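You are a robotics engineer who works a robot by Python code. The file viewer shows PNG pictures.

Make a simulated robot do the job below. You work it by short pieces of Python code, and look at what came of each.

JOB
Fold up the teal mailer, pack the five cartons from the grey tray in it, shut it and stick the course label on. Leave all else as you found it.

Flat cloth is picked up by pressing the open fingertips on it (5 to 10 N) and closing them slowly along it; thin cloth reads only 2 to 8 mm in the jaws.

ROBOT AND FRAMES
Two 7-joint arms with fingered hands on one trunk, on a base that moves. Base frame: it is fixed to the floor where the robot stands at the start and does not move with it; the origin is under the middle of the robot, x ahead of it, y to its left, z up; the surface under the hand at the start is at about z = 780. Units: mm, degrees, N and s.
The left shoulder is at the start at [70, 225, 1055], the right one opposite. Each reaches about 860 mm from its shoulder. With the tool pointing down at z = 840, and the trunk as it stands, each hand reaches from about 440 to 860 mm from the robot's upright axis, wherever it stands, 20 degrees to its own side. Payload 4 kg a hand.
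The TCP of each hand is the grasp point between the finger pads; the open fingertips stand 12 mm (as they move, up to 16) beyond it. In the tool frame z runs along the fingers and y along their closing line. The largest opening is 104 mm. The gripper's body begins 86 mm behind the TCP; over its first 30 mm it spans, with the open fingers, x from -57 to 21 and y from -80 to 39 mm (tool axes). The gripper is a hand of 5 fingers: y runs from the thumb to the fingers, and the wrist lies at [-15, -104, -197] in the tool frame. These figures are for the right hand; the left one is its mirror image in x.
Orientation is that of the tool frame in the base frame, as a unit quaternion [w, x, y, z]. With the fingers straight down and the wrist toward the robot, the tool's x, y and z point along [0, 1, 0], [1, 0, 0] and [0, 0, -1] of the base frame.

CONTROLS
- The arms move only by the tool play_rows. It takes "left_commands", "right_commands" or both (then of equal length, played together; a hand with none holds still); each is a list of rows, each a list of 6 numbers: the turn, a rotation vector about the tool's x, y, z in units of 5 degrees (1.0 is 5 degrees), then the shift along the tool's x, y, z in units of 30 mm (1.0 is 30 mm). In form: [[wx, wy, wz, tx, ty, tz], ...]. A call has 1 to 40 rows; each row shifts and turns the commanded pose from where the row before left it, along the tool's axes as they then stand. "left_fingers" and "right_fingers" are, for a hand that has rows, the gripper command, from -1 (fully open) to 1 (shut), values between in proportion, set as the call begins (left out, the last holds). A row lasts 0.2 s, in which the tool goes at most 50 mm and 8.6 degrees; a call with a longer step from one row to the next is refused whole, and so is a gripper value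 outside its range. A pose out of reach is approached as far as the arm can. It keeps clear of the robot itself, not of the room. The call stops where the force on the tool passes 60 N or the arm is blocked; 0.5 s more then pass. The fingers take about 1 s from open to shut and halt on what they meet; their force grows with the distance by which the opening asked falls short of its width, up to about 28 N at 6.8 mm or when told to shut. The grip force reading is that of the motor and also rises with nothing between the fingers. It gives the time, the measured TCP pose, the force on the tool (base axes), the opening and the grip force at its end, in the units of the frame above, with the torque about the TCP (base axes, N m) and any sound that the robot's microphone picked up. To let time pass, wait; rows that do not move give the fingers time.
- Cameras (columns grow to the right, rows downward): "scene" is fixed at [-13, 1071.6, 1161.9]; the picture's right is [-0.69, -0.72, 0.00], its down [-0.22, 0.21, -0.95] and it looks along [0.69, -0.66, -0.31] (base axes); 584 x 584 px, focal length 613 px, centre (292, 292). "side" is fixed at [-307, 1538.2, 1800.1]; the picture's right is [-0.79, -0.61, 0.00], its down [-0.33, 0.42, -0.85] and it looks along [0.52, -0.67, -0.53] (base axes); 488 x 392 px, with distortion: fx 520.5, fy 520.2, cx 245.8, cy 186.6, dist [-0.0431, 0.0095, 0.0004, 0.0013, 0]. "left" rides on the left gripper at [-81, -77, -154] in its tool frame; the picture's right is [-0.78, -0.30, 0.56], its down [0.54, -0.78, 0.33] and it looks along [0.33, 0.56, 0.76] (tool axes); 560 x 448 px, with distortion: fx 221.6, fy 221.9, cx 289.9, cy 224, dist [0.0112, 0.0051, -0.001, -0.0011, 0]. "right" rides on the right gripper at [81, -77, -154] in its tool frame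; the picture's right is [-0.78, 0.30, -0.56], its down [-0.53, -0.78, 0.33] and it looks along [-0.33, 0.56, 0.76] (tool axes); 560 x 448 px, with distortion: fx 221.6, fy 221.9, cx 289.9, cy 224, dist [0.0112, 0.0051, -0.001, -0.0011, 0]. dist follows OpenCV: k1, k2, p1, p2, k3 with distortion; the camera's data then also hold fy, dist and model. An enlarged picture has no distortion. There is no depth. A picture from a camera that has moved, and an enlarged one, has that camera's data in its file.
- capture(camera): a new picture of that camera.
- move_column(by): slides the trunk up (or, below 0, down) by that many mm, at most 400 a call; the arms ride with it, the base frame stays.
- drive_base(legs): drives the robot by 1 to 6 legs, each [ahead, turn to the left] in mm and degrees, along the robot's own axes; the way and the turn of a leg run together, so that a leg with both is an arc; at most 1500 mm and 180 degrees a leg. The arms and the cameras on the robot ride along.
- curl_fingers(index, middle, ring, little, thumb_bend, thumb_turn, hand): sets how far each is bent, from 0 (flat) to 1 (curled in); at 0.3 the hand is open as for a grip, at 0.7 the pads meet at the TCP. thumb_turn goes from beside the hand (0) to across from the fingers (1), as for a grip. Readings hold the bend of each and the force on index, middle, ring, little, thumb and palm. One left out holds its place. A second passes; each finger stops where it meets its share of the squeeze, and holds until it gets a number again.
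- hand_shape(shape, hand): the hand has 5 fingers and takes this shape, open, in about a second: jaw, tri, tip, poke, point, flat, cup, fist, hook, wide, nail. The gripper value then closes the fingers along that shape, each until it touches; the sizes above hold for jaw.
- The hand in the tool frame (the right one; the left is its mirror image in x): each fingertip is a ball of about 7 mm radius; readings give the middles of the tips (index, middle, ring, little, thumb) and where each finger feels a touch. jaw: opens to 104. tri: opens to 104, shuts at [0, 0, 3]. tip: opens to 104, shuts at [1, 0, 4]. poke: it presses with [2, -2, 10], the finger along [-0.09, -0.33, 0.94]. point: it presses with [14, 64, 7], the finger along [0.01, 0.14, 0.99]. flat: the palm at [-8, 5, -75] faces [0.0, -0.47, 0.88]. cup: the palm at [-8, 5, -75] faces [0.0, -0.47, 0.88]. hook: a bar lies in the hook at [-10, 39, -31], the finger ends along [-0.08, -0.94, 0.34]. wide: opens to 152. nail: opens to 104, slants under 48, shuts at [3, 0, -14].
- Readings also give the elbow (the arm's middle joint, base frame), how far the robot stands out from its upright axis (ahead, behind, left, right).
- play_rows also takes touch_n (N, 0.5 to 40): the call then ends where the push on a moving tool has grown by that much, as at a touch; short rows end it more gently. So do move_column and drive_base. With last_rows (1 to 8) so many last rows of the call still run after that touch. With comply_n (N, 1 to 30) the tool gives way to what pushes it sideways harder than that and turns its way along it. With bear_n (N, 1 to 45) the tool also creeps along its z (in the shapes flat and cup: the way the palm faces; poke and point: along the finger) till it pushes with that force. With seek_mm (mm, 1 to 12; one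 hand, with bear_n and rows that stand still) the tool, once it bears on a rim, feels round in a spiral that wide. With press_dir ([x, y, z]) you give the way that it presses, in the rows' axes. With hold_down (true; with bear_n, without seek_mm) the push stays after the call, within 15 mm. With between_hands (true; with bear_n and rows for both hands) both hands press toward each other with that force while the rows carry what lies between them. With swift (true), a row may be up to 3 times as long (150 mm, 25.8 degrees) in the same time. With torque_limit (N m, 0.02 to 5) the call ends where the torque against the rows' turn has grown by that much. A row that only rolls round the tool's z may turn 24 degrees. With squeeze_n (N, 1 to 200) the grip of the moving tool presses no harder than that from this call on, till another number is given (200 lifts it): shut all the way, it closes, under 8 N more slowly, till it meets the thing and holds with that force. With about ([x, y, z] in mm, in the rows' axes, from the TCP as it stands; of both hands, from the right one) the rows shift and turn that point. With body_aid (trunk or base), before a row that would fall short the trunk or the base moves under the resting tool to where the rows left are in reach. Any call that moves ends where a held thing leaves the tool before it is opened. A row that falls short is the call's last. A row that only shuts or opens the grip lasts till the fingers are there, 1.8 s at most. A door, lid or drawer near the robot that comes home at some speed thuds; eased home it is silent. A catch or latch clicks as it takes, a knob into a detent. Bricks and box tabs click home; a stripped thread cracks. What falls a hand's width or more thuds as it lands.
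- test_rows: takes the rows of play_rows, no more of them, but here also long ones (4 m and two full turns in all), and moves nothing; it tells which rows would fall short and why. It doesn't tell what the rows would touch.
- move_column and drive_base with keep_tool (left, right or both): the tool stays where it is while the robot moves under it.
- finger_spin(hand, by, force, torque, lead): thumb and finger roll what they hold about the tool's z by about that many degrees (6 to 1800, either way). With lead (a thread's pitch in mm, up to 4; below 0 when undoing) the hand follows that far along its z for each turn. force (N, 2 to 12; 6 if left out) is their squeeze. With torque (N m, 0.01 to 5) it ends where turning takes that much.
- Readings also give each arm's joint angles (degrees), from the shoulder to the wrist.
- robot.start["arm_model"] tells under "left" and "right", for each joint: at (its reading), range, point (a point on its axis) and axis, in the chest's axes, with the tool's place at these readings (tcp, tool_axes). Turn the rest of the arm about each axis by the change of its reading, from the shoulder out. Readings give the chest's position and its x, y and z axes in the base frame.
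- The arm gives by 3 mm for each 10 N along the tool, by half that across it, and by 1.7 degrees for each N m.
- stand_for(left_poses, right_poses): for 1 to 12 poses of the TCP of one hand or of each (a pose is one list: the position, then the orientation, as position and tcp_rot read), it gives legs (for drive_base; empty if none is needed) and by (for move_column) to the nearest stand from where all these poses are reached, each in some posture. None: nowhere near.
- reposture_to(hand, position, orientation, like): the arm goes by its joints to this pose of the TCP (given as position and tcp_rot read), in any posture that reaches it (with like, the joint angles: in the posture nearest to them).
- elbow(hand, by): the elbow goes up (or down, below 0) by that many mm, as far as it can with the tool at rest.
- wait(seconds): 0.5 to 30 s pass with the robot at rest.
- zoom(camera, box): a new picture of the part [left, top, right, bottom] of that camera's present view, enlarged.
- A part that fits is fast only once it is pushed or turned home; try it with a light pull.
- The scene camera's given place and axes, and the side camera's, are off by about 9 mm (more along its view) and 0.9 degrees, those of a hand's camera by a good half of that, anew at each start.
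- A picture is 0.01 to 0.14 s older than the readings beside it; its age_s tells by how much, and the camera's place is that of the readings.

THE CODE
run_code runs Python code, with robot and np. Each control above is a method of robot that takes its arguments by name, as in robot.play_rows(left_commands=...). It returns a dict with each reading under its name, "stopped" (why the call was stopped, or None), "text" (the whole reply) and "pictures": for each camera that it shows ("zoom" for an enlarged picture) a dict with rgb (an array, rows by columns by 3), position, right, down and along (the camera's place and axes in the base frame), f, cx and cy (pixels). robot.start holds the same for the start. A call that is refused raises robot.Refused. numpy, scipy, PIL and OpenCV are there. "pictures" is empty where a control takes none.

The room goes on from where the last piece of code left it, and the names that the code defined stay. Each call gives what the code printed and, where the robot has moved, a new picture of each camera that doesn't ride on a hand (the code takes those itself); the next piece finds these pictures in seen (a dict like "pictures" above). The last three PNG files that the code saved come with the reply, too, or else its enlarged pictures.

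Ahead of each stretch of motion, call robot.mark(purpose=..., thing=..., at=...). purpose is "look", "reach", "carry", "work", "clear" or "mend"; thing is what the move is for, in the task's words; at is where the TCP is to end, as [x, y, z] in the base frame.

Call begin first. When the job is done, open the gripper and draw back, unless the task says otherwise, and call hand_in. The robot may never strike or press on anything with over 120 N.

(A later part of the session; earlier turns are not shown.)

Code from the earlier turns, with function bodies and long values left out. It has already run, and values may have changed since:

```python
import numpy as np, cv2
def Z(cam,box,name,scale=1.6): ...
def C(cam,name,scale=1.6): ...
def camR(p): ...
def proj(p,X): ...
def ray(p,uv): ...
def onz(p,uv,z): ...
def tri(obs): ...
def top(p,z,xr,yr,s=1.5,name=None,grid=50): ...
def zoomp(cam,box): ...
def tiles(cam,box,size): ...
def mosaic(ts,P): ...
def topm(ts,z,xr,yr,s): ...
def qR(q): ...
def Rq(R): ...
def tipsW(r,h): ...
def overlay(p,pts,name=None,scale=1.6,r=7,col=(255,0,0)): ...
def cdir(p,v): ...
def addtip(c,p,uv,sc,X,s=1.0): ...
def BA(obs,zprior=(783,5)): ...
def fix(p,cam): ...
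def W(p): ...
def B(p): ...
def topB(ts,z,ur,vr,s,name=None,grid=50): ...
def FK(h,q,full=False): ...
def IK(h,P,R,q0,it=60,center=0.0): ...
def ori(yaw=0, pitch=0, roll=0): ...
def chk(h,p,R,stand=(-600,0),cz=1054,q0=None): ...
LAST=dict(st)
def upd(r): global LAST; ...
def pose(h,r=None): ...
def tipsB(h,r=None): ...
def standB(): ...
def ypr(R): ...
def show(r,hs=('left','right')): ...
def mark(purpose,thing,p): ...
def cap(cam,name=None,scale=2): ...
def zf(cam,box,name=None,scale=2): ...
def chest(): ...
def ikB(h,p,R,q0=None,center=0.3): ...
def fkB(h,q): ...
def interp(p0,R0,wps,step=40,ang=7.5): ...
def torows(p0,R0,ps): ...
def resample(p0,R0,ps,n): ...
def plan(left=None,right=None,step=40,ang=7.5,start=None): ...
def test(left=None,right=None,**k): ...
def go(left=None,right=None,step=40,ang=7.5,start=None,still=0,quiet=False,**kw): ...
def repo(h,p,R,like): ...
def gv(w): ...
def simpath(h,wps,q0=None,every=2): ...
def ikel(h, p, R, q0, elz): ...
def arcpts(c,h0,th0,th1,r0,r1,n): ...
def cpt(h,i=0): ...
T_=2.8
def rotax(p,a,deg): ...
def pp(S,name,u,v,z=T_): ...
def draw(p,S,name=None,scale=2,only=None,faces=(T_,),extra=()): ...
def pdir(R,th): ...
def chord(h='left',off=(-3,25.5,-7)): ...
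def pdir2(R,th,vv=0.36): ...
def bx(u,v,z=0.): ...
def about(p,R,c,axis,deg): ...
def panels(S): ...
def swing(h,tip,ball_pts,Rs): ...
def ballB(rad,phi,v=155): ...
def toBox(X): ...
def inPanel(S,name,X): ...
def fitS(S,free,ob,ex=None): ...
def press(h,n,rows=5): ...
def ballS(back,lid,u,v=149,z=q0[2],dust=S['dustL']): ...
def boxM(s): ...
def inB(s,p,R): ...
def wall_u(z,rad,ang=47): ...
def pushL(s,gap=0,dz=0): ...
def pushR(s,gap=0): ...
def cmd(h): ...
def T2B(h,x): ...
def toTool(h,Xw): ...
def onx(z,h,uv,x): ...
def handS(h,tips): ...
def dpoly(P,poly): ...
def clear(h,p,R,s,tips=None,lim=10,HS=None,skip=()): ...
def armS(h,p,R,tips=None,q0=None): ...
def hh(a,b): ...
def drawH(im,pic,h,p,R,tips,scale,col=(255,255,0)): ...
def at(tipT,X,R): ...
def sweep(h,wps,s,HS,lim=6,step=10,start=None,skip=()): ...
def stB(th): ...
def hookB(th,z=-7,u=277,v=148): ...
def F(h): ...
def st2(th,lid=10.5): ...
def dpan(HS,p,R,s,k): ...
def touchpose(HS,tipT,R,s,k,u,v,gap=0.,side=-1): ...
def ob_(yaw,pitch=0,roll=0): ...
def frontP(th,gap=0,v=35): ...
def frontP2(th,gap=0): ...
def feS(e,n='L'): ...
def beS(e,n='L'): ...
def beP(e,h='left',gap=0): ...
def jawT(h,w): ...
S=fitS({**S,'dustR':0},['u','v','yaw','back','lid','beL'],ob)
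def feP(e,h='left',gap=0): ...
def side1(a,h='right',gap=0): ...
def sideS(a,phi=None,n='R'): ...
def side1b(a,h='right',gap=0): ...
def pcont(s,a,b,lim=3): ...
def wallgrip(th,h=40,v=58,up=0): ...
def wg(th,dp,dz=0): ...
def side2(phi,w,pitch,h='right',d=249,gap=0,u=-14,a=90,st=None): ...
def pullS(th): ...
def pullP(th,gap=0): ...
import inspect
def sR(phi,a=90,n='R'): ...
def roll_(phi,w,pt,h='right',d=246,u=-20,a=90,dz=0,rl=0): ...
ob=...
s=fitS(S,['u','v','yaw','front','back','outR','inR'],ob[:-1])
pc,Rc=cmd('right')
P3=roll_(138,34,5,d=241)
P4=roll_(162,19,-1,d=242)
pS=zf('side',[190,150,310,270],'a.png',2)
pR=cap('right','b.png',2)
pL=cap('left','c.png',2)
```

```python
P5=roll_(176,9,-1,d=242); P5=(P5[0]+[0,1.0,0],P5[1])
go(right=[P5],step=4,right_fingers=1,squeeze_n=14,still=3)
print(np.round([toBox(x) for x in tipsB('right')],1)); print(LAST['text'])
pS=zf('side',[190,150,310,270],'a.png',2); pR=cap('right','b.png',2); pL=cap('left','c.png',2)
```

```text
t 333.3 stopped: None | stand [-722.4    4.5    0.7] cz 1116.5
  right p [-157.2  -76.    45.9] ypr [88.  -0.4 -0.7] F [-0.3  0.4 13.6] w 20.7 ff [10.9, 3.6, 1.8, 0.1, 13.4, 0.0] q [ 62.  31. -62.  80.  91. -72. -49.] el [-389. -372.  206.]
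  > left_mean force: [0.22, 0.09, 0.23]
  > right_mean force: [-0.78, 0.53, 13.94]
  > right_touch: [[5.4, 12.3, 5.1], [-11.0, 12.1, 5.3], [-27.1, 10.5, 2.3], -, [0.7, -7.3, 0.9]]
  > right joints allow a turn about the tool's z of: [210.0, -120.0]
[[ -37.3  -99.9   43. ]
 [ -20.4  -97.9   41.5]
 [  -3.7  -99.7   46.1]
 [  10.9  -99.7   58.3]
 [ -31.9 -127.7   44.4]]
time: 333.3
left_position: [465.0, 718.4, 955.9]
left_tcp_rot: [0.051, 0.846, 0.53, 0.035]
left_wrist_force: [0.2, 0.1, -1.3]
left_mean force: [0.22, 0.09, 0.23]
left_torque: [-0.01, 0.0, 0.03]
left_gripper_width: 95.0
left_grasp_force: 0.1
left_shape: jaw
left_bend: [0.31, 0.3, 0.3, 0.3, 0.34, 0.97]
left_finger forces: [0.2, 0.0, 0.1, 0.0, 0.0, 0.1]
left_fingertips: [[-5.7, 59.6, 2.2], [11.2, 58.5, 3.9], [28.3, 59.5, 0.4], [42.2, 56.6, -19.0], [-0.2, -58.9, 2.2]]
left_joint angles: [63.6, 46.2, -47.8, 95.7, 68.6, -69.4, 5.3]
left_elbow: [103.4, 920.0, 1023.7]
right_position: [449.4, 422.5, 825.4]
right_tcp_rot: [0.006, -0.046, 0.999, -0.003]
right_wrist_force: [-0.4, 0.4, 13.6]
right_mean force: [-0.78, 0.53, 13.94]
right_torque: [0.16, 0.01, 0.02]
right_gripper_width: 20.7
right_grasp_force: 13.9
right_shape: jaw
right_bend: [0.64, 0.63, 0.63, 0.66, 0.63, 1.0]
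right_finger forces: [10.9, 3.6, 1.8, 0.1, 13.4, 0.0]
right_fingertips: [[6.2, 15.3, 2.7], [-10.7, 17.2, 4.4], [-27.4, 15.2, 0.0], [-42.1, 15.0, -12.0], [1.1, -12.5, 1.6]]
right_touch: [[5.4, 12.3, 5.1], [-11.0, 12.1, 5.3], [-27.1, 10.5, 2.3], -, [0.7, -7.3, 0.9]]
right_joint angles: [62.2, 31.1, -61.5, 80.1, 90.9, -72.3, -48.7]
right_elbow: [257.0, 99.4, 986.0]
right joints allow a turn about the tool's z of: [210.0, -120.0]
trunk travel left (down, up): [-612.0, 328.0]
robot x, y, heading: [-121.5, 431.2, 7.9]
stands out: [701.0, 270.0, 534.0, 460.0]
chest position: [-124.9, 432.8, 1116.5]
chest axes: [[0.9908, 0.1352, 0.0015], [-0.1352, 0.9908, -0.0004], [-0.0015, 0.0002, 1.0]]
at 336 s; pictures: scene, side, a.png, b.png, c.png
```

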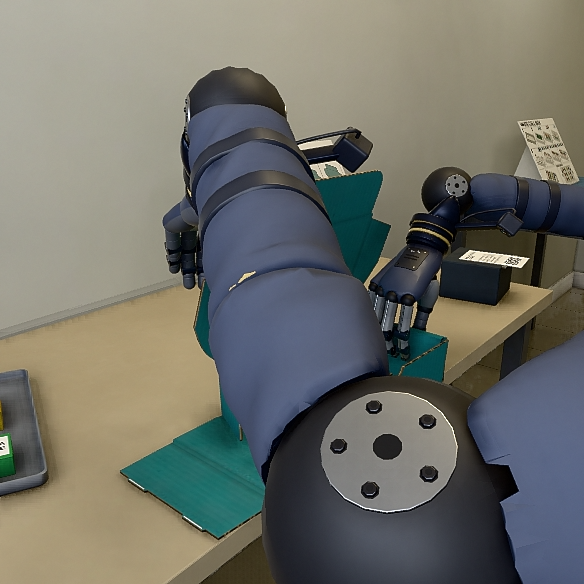

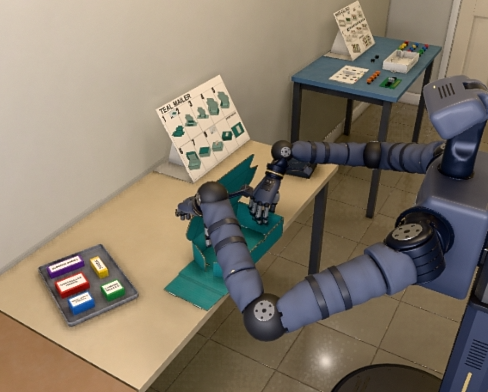

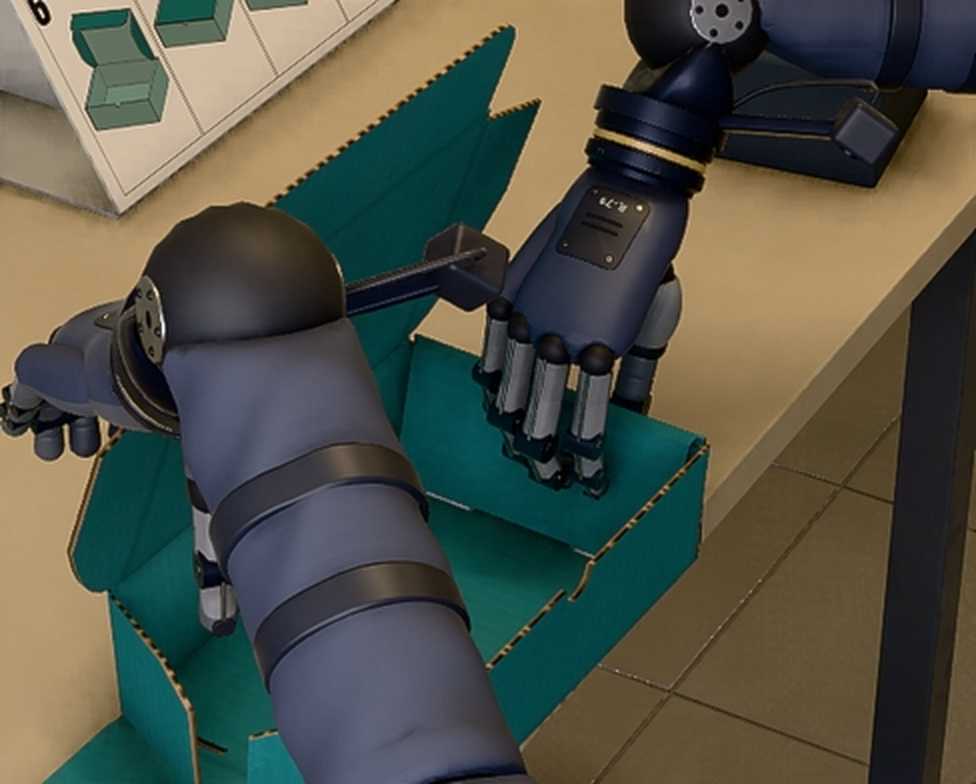

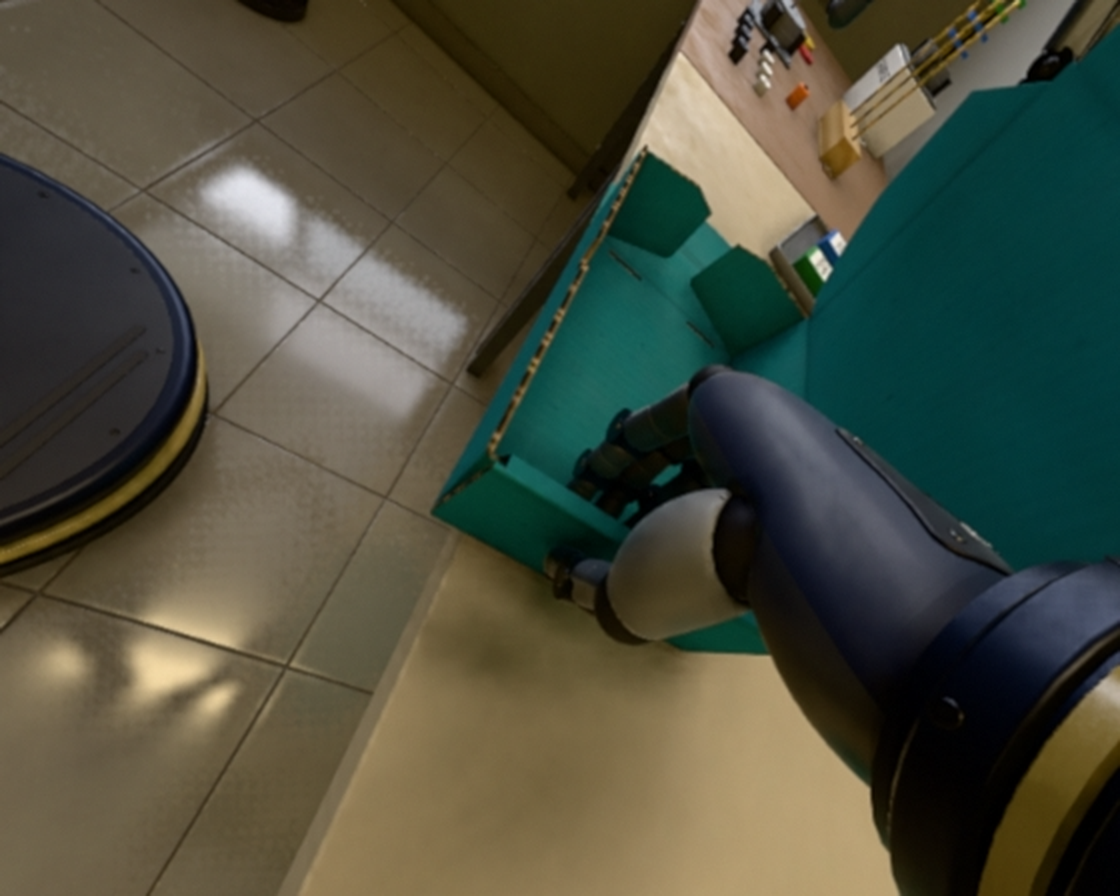

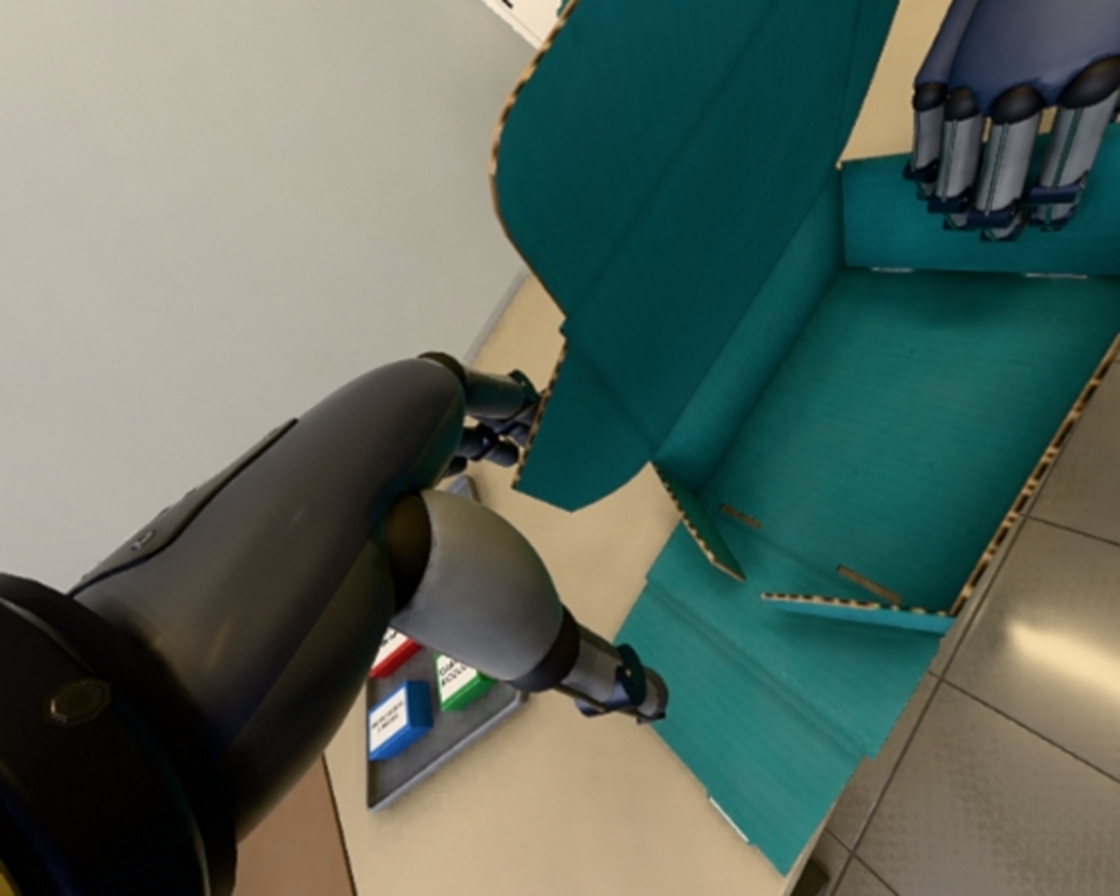

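```python
pc,Rc=cmd('right'); print('cmd',toBox(pc),ypr(Rc),'meas',toBox(pose('right')[0]), 'P5',toBox(P5[0]))
P6=(P5[0]+[0,0,0],P5[1]); P6=(np.r_[P5[0][:2],45.5],P5[1])
go(right=[P6],start={'right':P5},step=4,right_fingers=1,squeeze_n=22,still=5)
print(np.round([toBox(x) for x in tipsB('right')],1))
pS=zf('side',[190,150,310,270],'a.png',2); pR=cap('right','b.png',2); pL=cap('left','c.png',2)
```

```text
cmd [ -30.5 -118.2   38.4] [88.7  1.5 -0.1] meas [ -31.  -115.2   45.9] P5 [ -31.  -118.9   37.6]
t 340.2 stopped: None | stand [-722.4    4.5    0.7] cz 1116.6
  right p [-157.6  -78.9   47.4] ypr [88.  -0.7 -0.2] F [-0.8  1.   3. ] w 18.5 ff [11.0, 4.6, 2.7, 0.0, 17.4, 0.1] q [ 62.  31. -62.  80.  91. -73. -48.] el [-389. -374.  210.]
  > left_mean force: [-0.03, 0.13, 0.07]
  > right_mean force: [-1.18, 0.86, 2.91]
  > right_touch: [[5.3, 11.5, 5.3], [-10.8, 11.6, 4.3], [-27.7, 11.4, 2.3], -, [-0.1, -8.0, 2.4]]
  > right joints allow a turn about the tool's z of: [210.0, -120.0]
[[ -36.  -102.2   43.8]
 [ -20.8 -100.9   42.8]
 [  -3.6 -101.7   45.9]
 [   9.7 -103.9   59.4]
 [ -31.1 -131.3   46. ]]
at 343 s; pictures: scene, side, a.png, b.png, c.png
```

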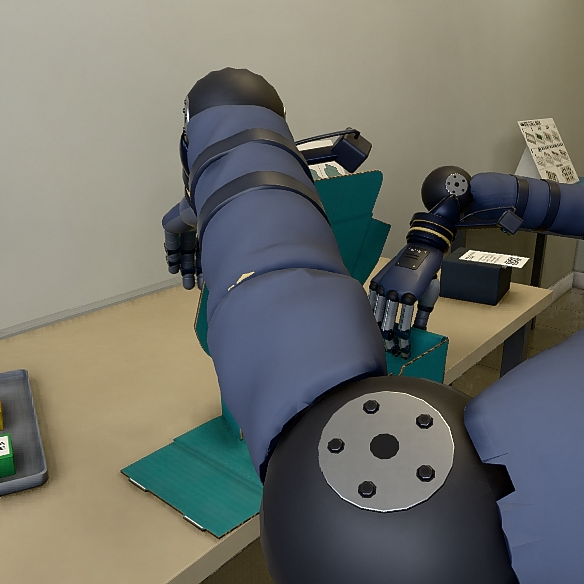

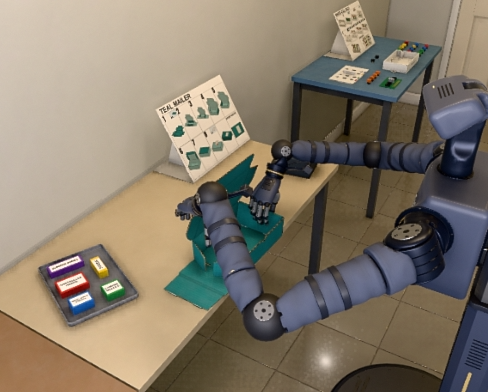

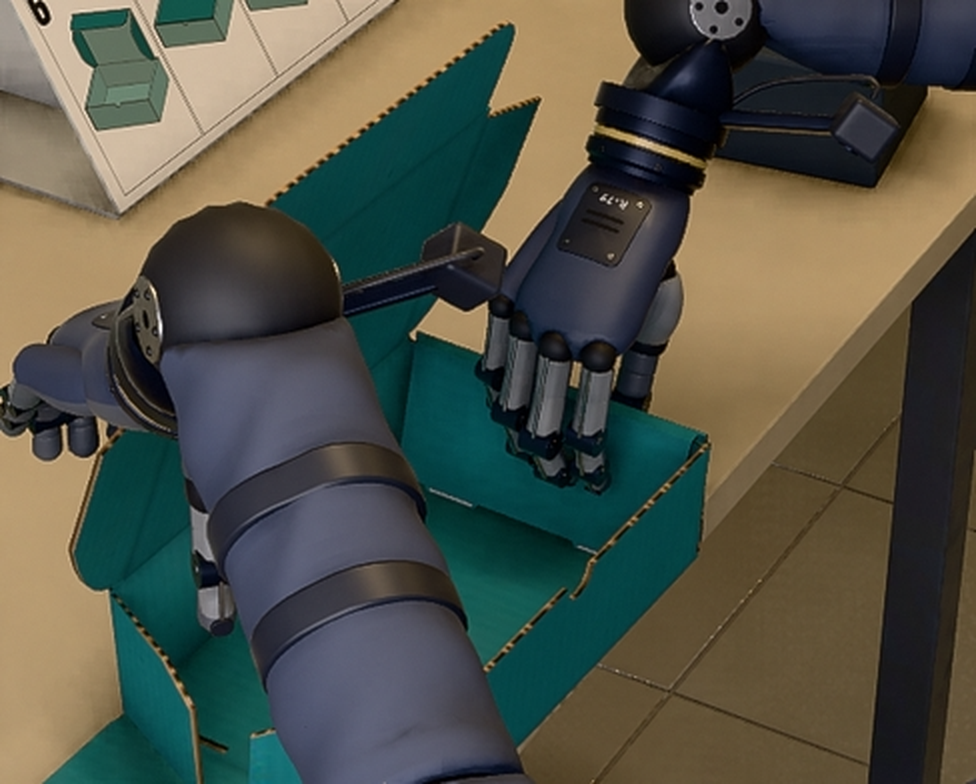

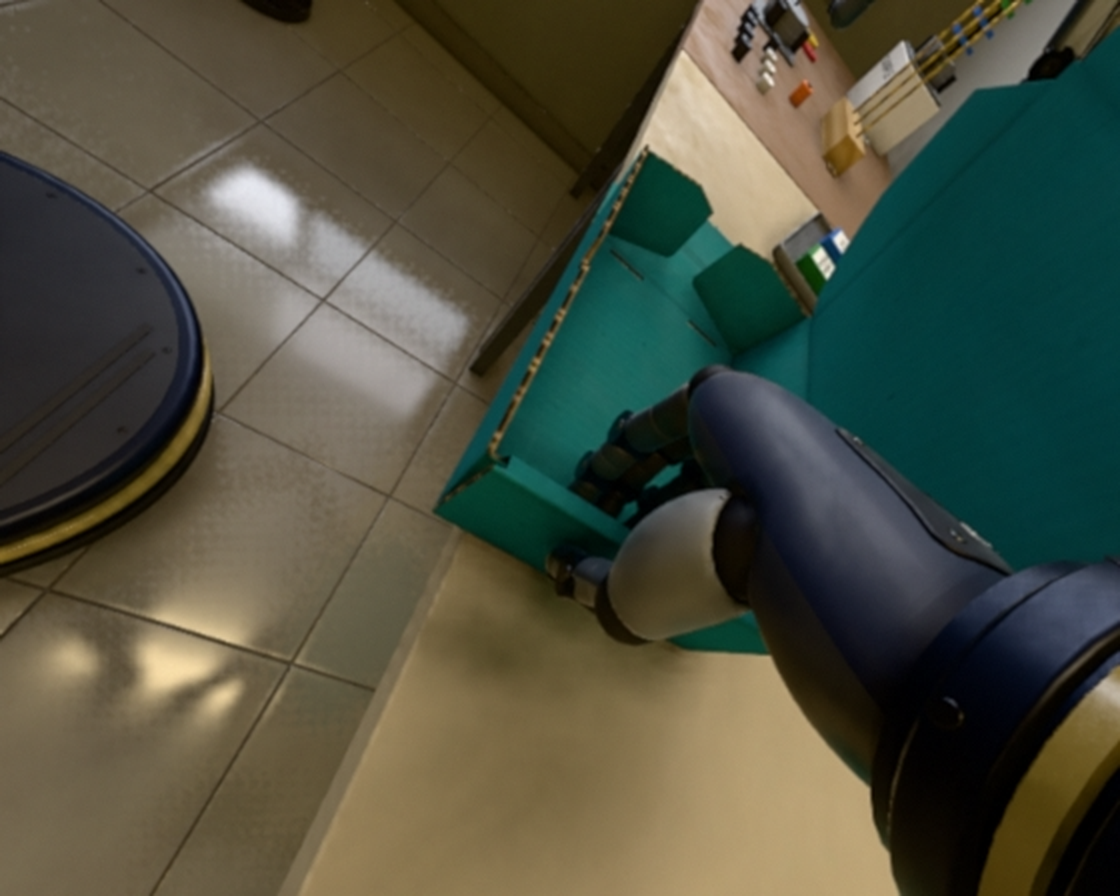

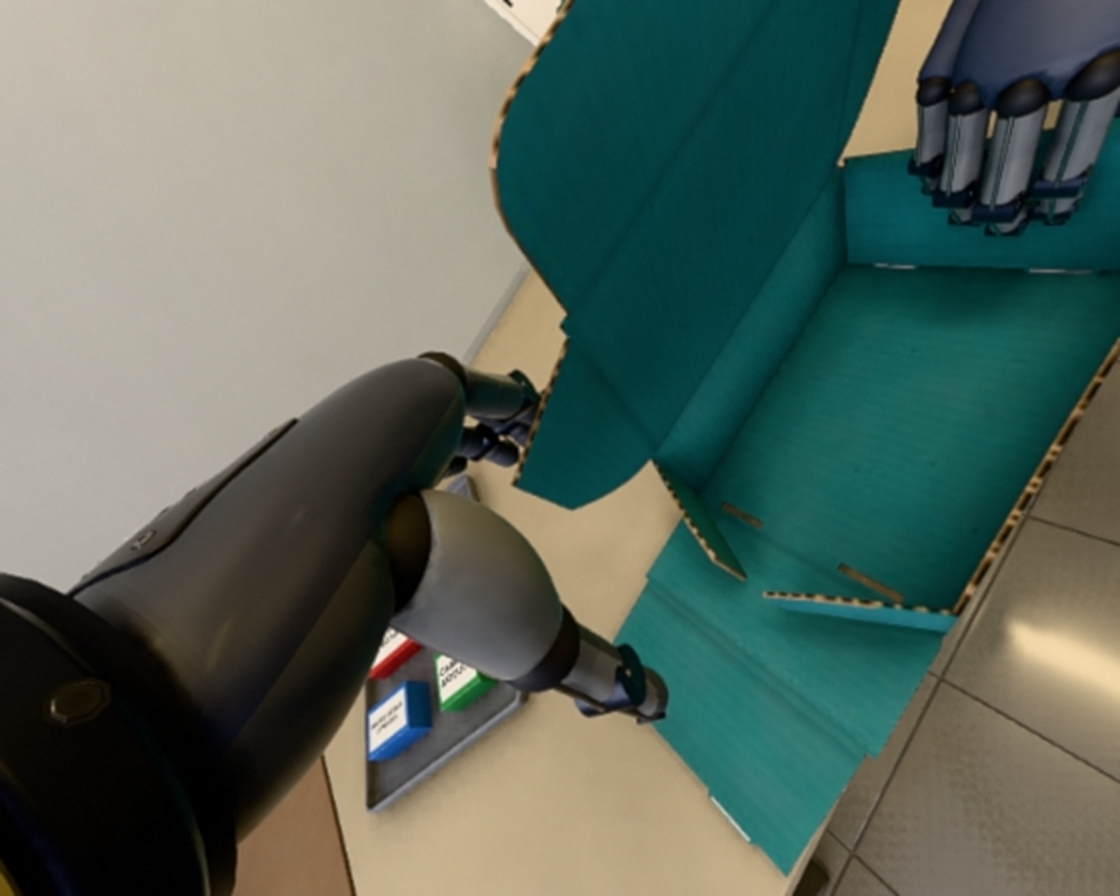

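```python
pz=zf('left',[400,50,560,178],'c.png',2)
pS=zf('side',[236,196,284,234],'a.png',2)
print(pz['rgb'].shape,pS['rgb'].shape)
```

```text
(445, 560, 3) (392, 488, 3)
at 346 s; pictures: c.png, a.png
```

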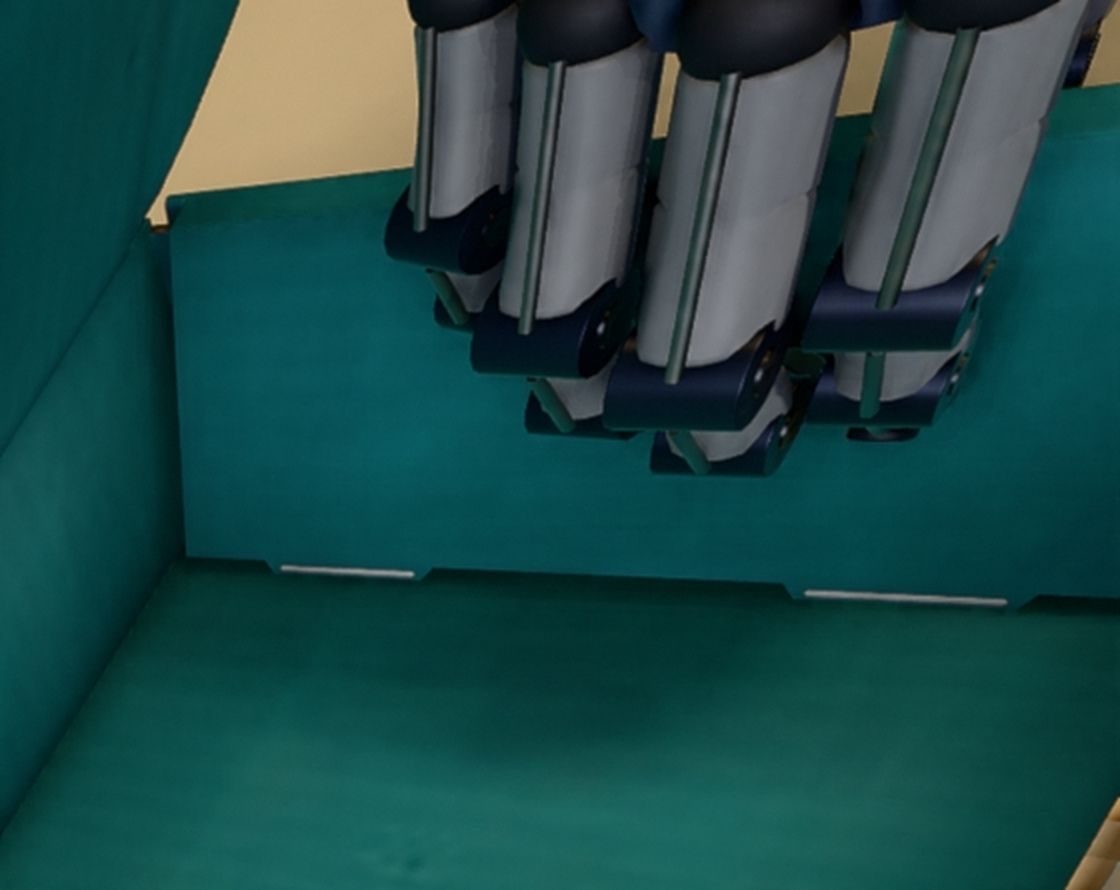

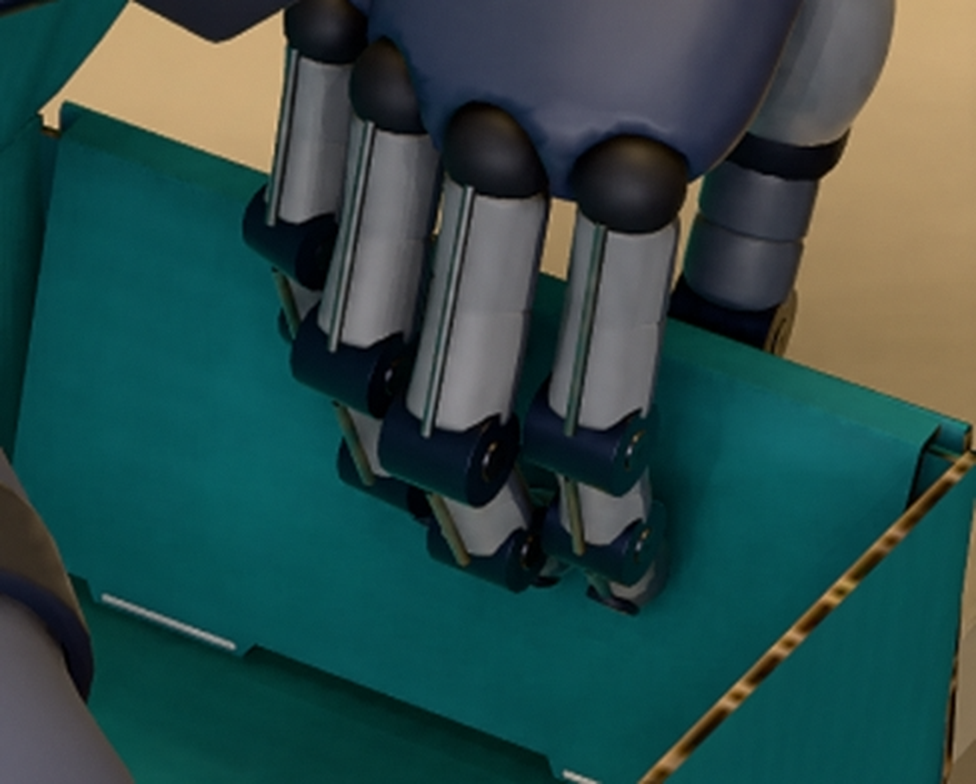

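```python
ob=[(pL,2,(787,874),'inL',-75.5,273),(pL,2,(646,578),'outL',82.7,197),(pL,2,(878,753),'outL',-82.7,197),
    (pL,2,(952,614),'front',-152.5,123,0),(pL,2,(654,461),'back',152.2,123),
    (pz,2,(186,556),'inR',75.5,-273,0),(pz,2,(432,568),'inR',28,-273,0),(pz,2,(784,583),'inR',-28,-273,0),(pz,2,(170,230),'inR',78.7,-203,0),(pz,2,(168,197),'stR',78.7,-197,0),
    (pS,2,(257,645),'inR',28,-273,0),(pS,2,(548,757),'inR',-28,-273,0),(pS,2,(62,136),'inR',78.7,-203,0),(pS,2,(64,102),'stR',78.7,-197,0),(pS,2,(920,455),'inR',-78.7,-203,0),(pR,2,(437,511),'base',-82.7,-126,0)]
s=fitS({**S,'stR':85,'inR':78},['u','v','yaw','front','back','outR','stR','inR'],ob)
draw(pS,s,'a.png',faces=(0,)); draw(pz,s,'c.png',faces=(0,))
S.update(s); print(toBox(pp(S,'inR',43,-276.5,1.4)),toBox(pp(S,'inR',43,-203,1.4)), np.round([toBox(x) for x in tipsB('right')],1))
```

```text
{'u': -119.8, 'v': 40.13, 'yaw': -1.37, 'front': 87.46, 'back': 88.54, 'outR': 87.58, 'stR': 158.77, 'inR': 4.46} res [0.8 1.3 1.7 0.8 0.9 0.7 1.2 1.  0.8 1.2 1.4 0.2 1.1 0.9 1.4 1.9] []
[  43.  -102.    -2.1] [  43.  -126.1   67.3] [[ -39.4 -103.9   43.8]
 [ -24.1 -102.9   42.8]
 [  -6.9 -104.    45.9]
 [   6.3 -106.5   59.4]
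 [ -35.  -133.    46. ]]
at 346 s; pictures: a.png, c.png
```

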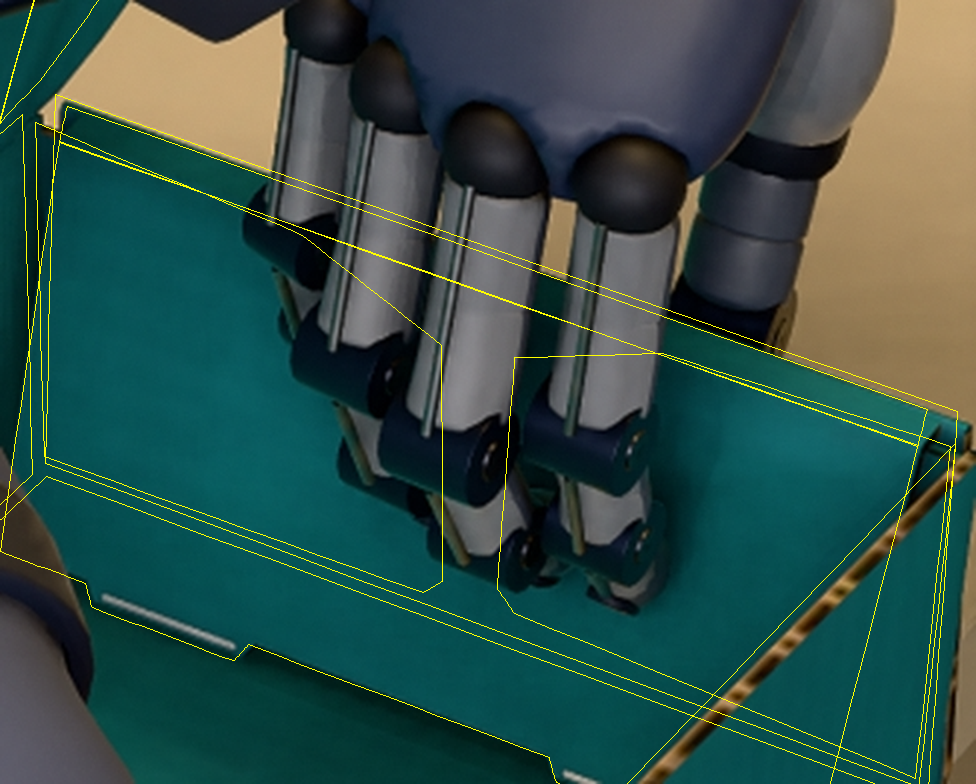

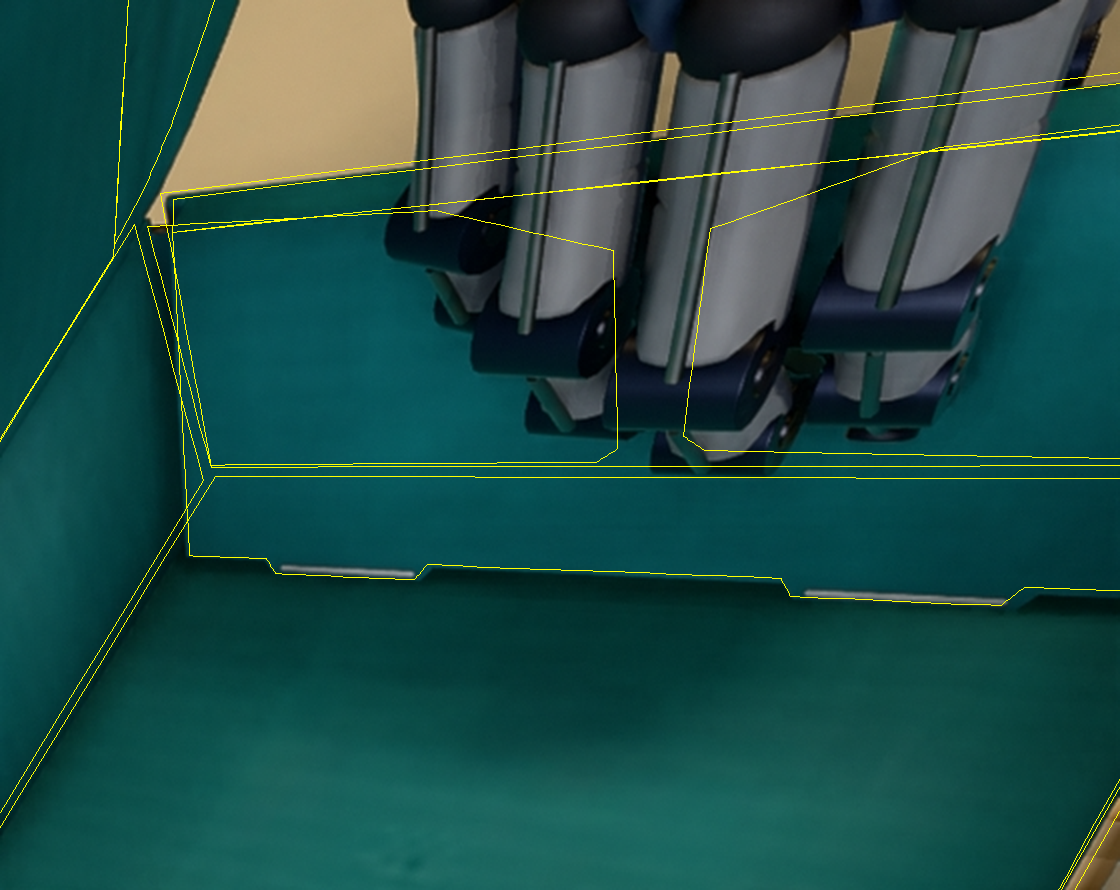

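```python
s=fitS({**S,'stR':100,'inR':62},['u','v','yaw','front','back','outR','stR','inR'],ob,ex=lambda s:[3*(pp(s,'inR',43,-276.5,T_)[2]-2.8)])
draw(pS,s,'a.png',faces=(0,)); draw(pz,s,'c.png',faces=(0,))
S.update(s); print(toBox(pp(S,'inR',43,-276.5,1.4)),toBox(pp(S,'inR',43,-203,1.4)), np.round([toBox(x) for x in tipsB('right')],1))
print([inPanel(S,'inR',x).round(1) for x in tipsB('right')],inPanel(S,'outR',tipsB('right')[4]))
```

```text
{'u': -121.27, 'v': 40.03, 'yaw': -1.65, 'front': 88.16, 'back': 87.78, 'outR': 89.43, 'stR': 93.39, 'inR': 68.91} res [1.  1.4 2.  0.6 0.3 0.2 1.2 0.1 0.9 2.5 2.3 0.8 1.6 2.2 2.3 3.4] [-1.3]
[ 43.  -97.2   2.8] [  43.  -120.2   72.6] [[ -37.4 -104.    43.8]
 [ -22.1 -102.9   42.8]
 [  -4.9 -103.9   45.9]
 [   8.3 -106.3   59.4]
 [ -32.9 -133.1   46. ]]
[array([ -37.4, -235.5,   -5. ]), array([ -22.1, -236.7,   -5.7]), array([  -4.9, -233.5,   -5.7]), array([   8.3, -219.9,   -7.6]), array([ -32.9, -224.3,   22. ])] [ -32.9 -170.1   -5.7]
at 346 s; pictures: a.png, c.png
```

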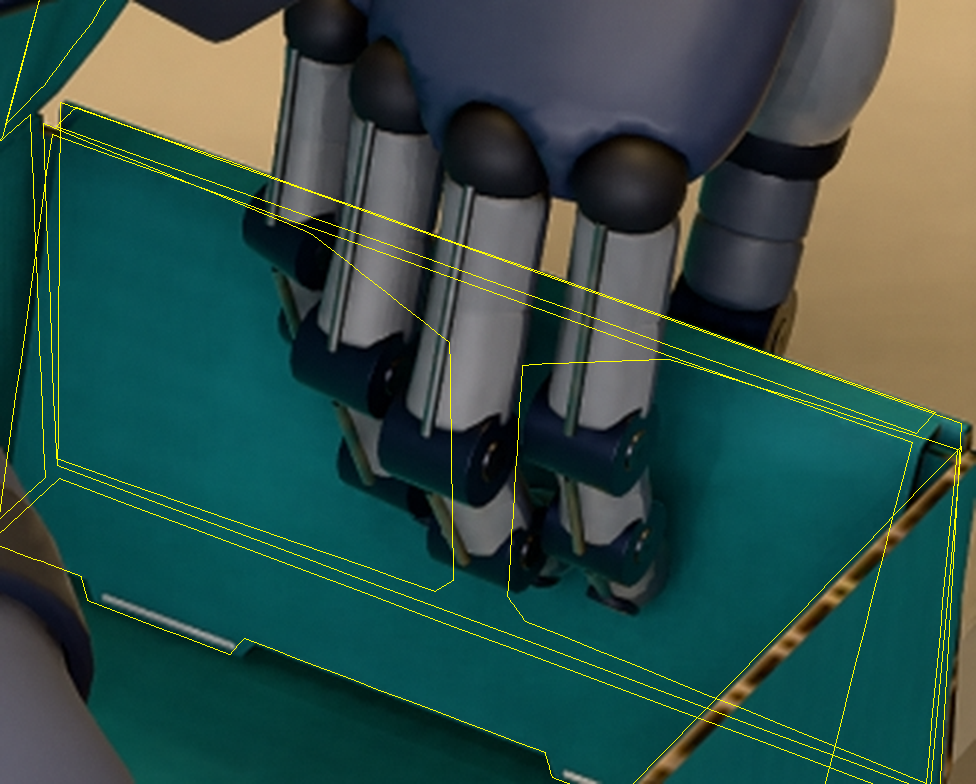

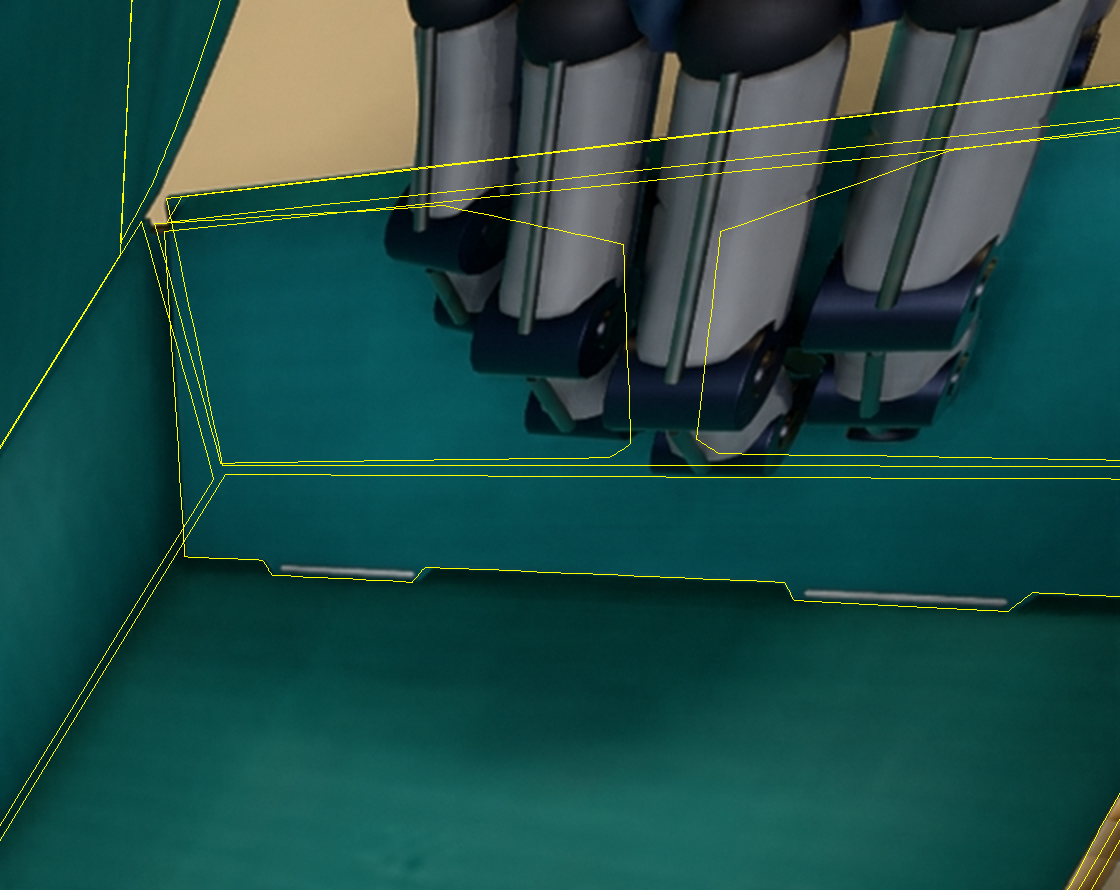

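```python
P7=(bx(-31,-114,17),ob_(90,-1))
HS=handS('right',jawT('right',28)); print(clear('right',*P7,S,HS=HS,lim=5))
test(right=[P7],start={'right':P6},step=8)
go(right=[P7],start={'right':P6},step=7,right_fingers=gv(29))
print(np.round([toBox(x) for x in tipsB('right')],1))
pS=zf('side',[190,150,310,270],'a.png',2); pz=zf('left',[400,50,560,178],'c.png',2)
```

```text
{'iT>inR': -2.4, 'mT>inR': -2.4, 't1>outR': -1.5, 'mT>base': -0.3, 't1>stR': -0.2, 'rT>inR': -0.2, 't2>outR': -0.1, 'iT>base': -0.0, 'tT>outR': 0.8, 'i3>inR': 2.2, 't2>stR': 2.5, 'mT>table': 2.5, 'iT>table': 2.8, 't2>feR': 3.1, 'm3>inR': 3.1, 't1>feR': 3.2, 'tT>feR': 3.4, 'rT>base': 3.6, 'tT>table': 3.6, 'm3>base': 4.5, 't1>inR': 4.6, 'lT>inR': 4.9}
rows 4 every row is in reach
right fingertips at the last pose, as now bent (base frame): [[442.0, 441.0, 794.0], [460.0, 443.0, 794.0], [476.0, 444.0, 796.0], [491.0, 445.0, 809.0], [452.0, 413.0, 795.0]]
t 350.2 stopped: None | stand [-722.4    4.5    0.7] cz 1116.6
  right p [-155.9  -73.2   16.6] ypr [88.4 -0.9 -0.2] F [0.4 0.9 1.9] w 30.6 ff [0.7, 0.3, 1.3, 0.0, 1.1, 0.0] q [ 60.  30. -62.  78.  90. -71. -51.] el [-392. -363.  199.]
  > right_touch: [[6.3, 16.1, 5.9], -, [-28.6, 14.7, 3.5], -, [0.1, -14.2, 0.9]]
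  > right joints allow a turn about the tool's z of: [210.0, -120.0]
[[ -37.2  -93.3   11.5]
 [ -19.9  -93.4   13.5]
 [  -2.8  -94.1   16.1]
 [  10.2  -95.1   28.8]
 [ -31.  -135.1   14.8]]
at 352 s; pictures: scene, side, a.png, c.png
```

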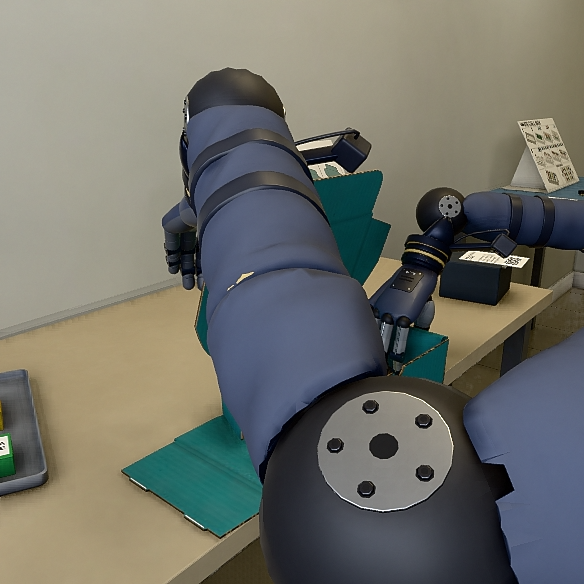

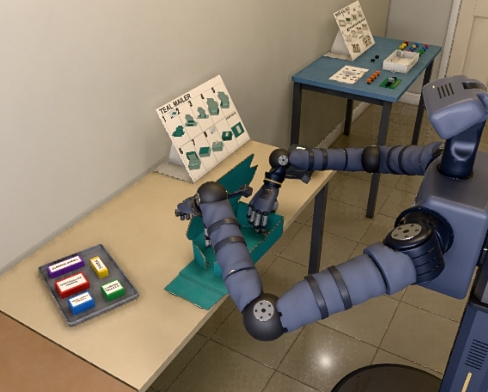

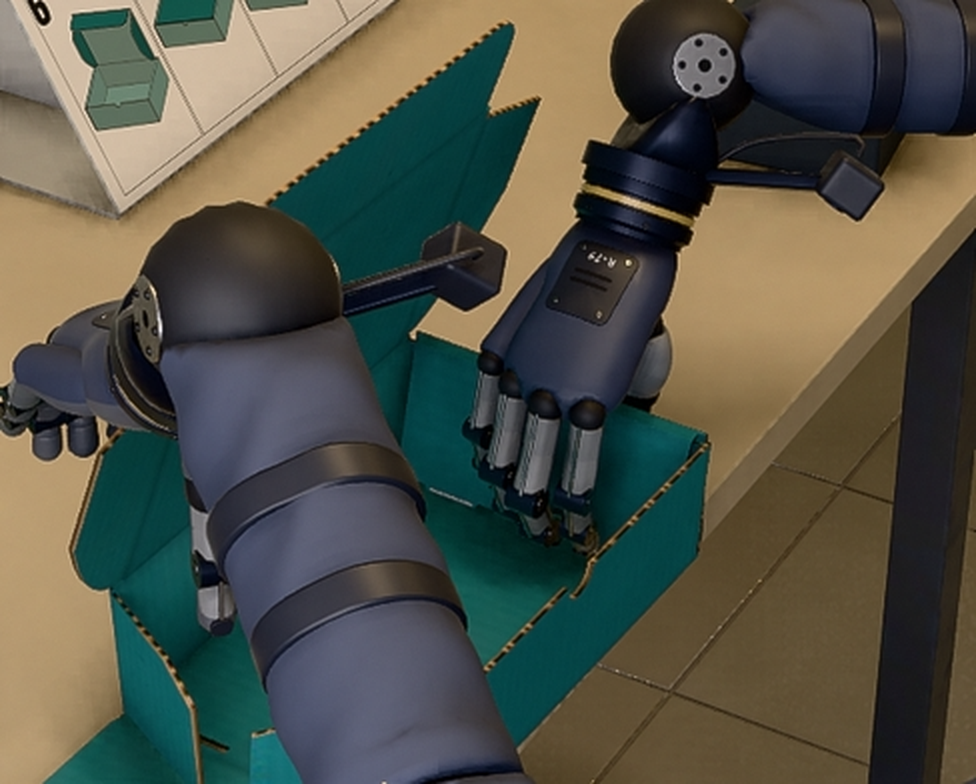

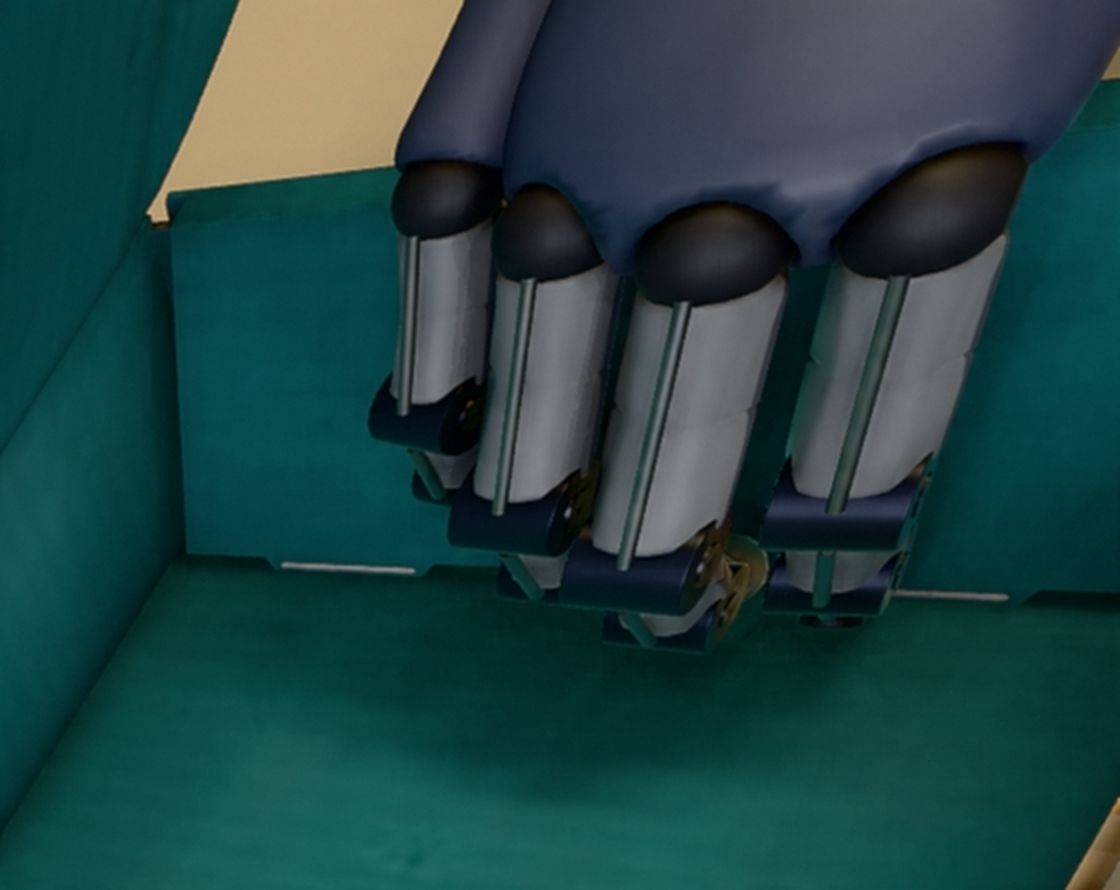

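```python
P8=(bx(-31,-122,19.5),ob_(90,-1))
go(right=[P8],start={'right':P7},step=3,right_fingers=1,squeeze_n=200,still=5)
print(np.round([toBox(x) for x in tipsB('right')],1)); print([l for l in LAST['text'].split('\n') if 'ound' in l or 'click' in l])
pS=zf('side',[190,150,310,270],'a.png',2); pz=zf('left',[400,50,560,178],'c.png',2); pR=cap('right','b.png',2)
```

```text
t 356.7 stopped: None | stand [-722.4    4.5    0.7] cz 1116.6
  right p [-156.   -79.1   19.5] ypr [88.5 -0.9 -0.1] F [-0.9  0.3 -0.6] w 11.1 ff [12.7, 6.2, 2.0, 1.7, 22.5, 0.0] q [ 60.  30. -62.  78.  90. -72. -52.] el [-392. -370.  197.]
  > left_mean force: [0.35, -0.02, 0.15]
  > right_mean force: [-0.28, 0.03, -0.47]
  > right_touch: [[6.5, 7.6, 3.3], [-11.5, 7.3, 3.6], [-26.5, 7.1, -0.1], [-42.2, 6.8, -11.6], [1.1, -2.0, 0.6]]
  > right joints allow a turn about the tool's z of: [210.0, -120.0]
[[ -38.7 -108.6   15.9]
 [ -20.2 -107.7   16.4]
 [  -4.7 -107.9   19.6]
 [  12.7 -108.5   31.3]
 [ -32.6 -125.8   18.4]]
[]
at 360 s; pictures: scene, side, a.png, c.png, b.png
```

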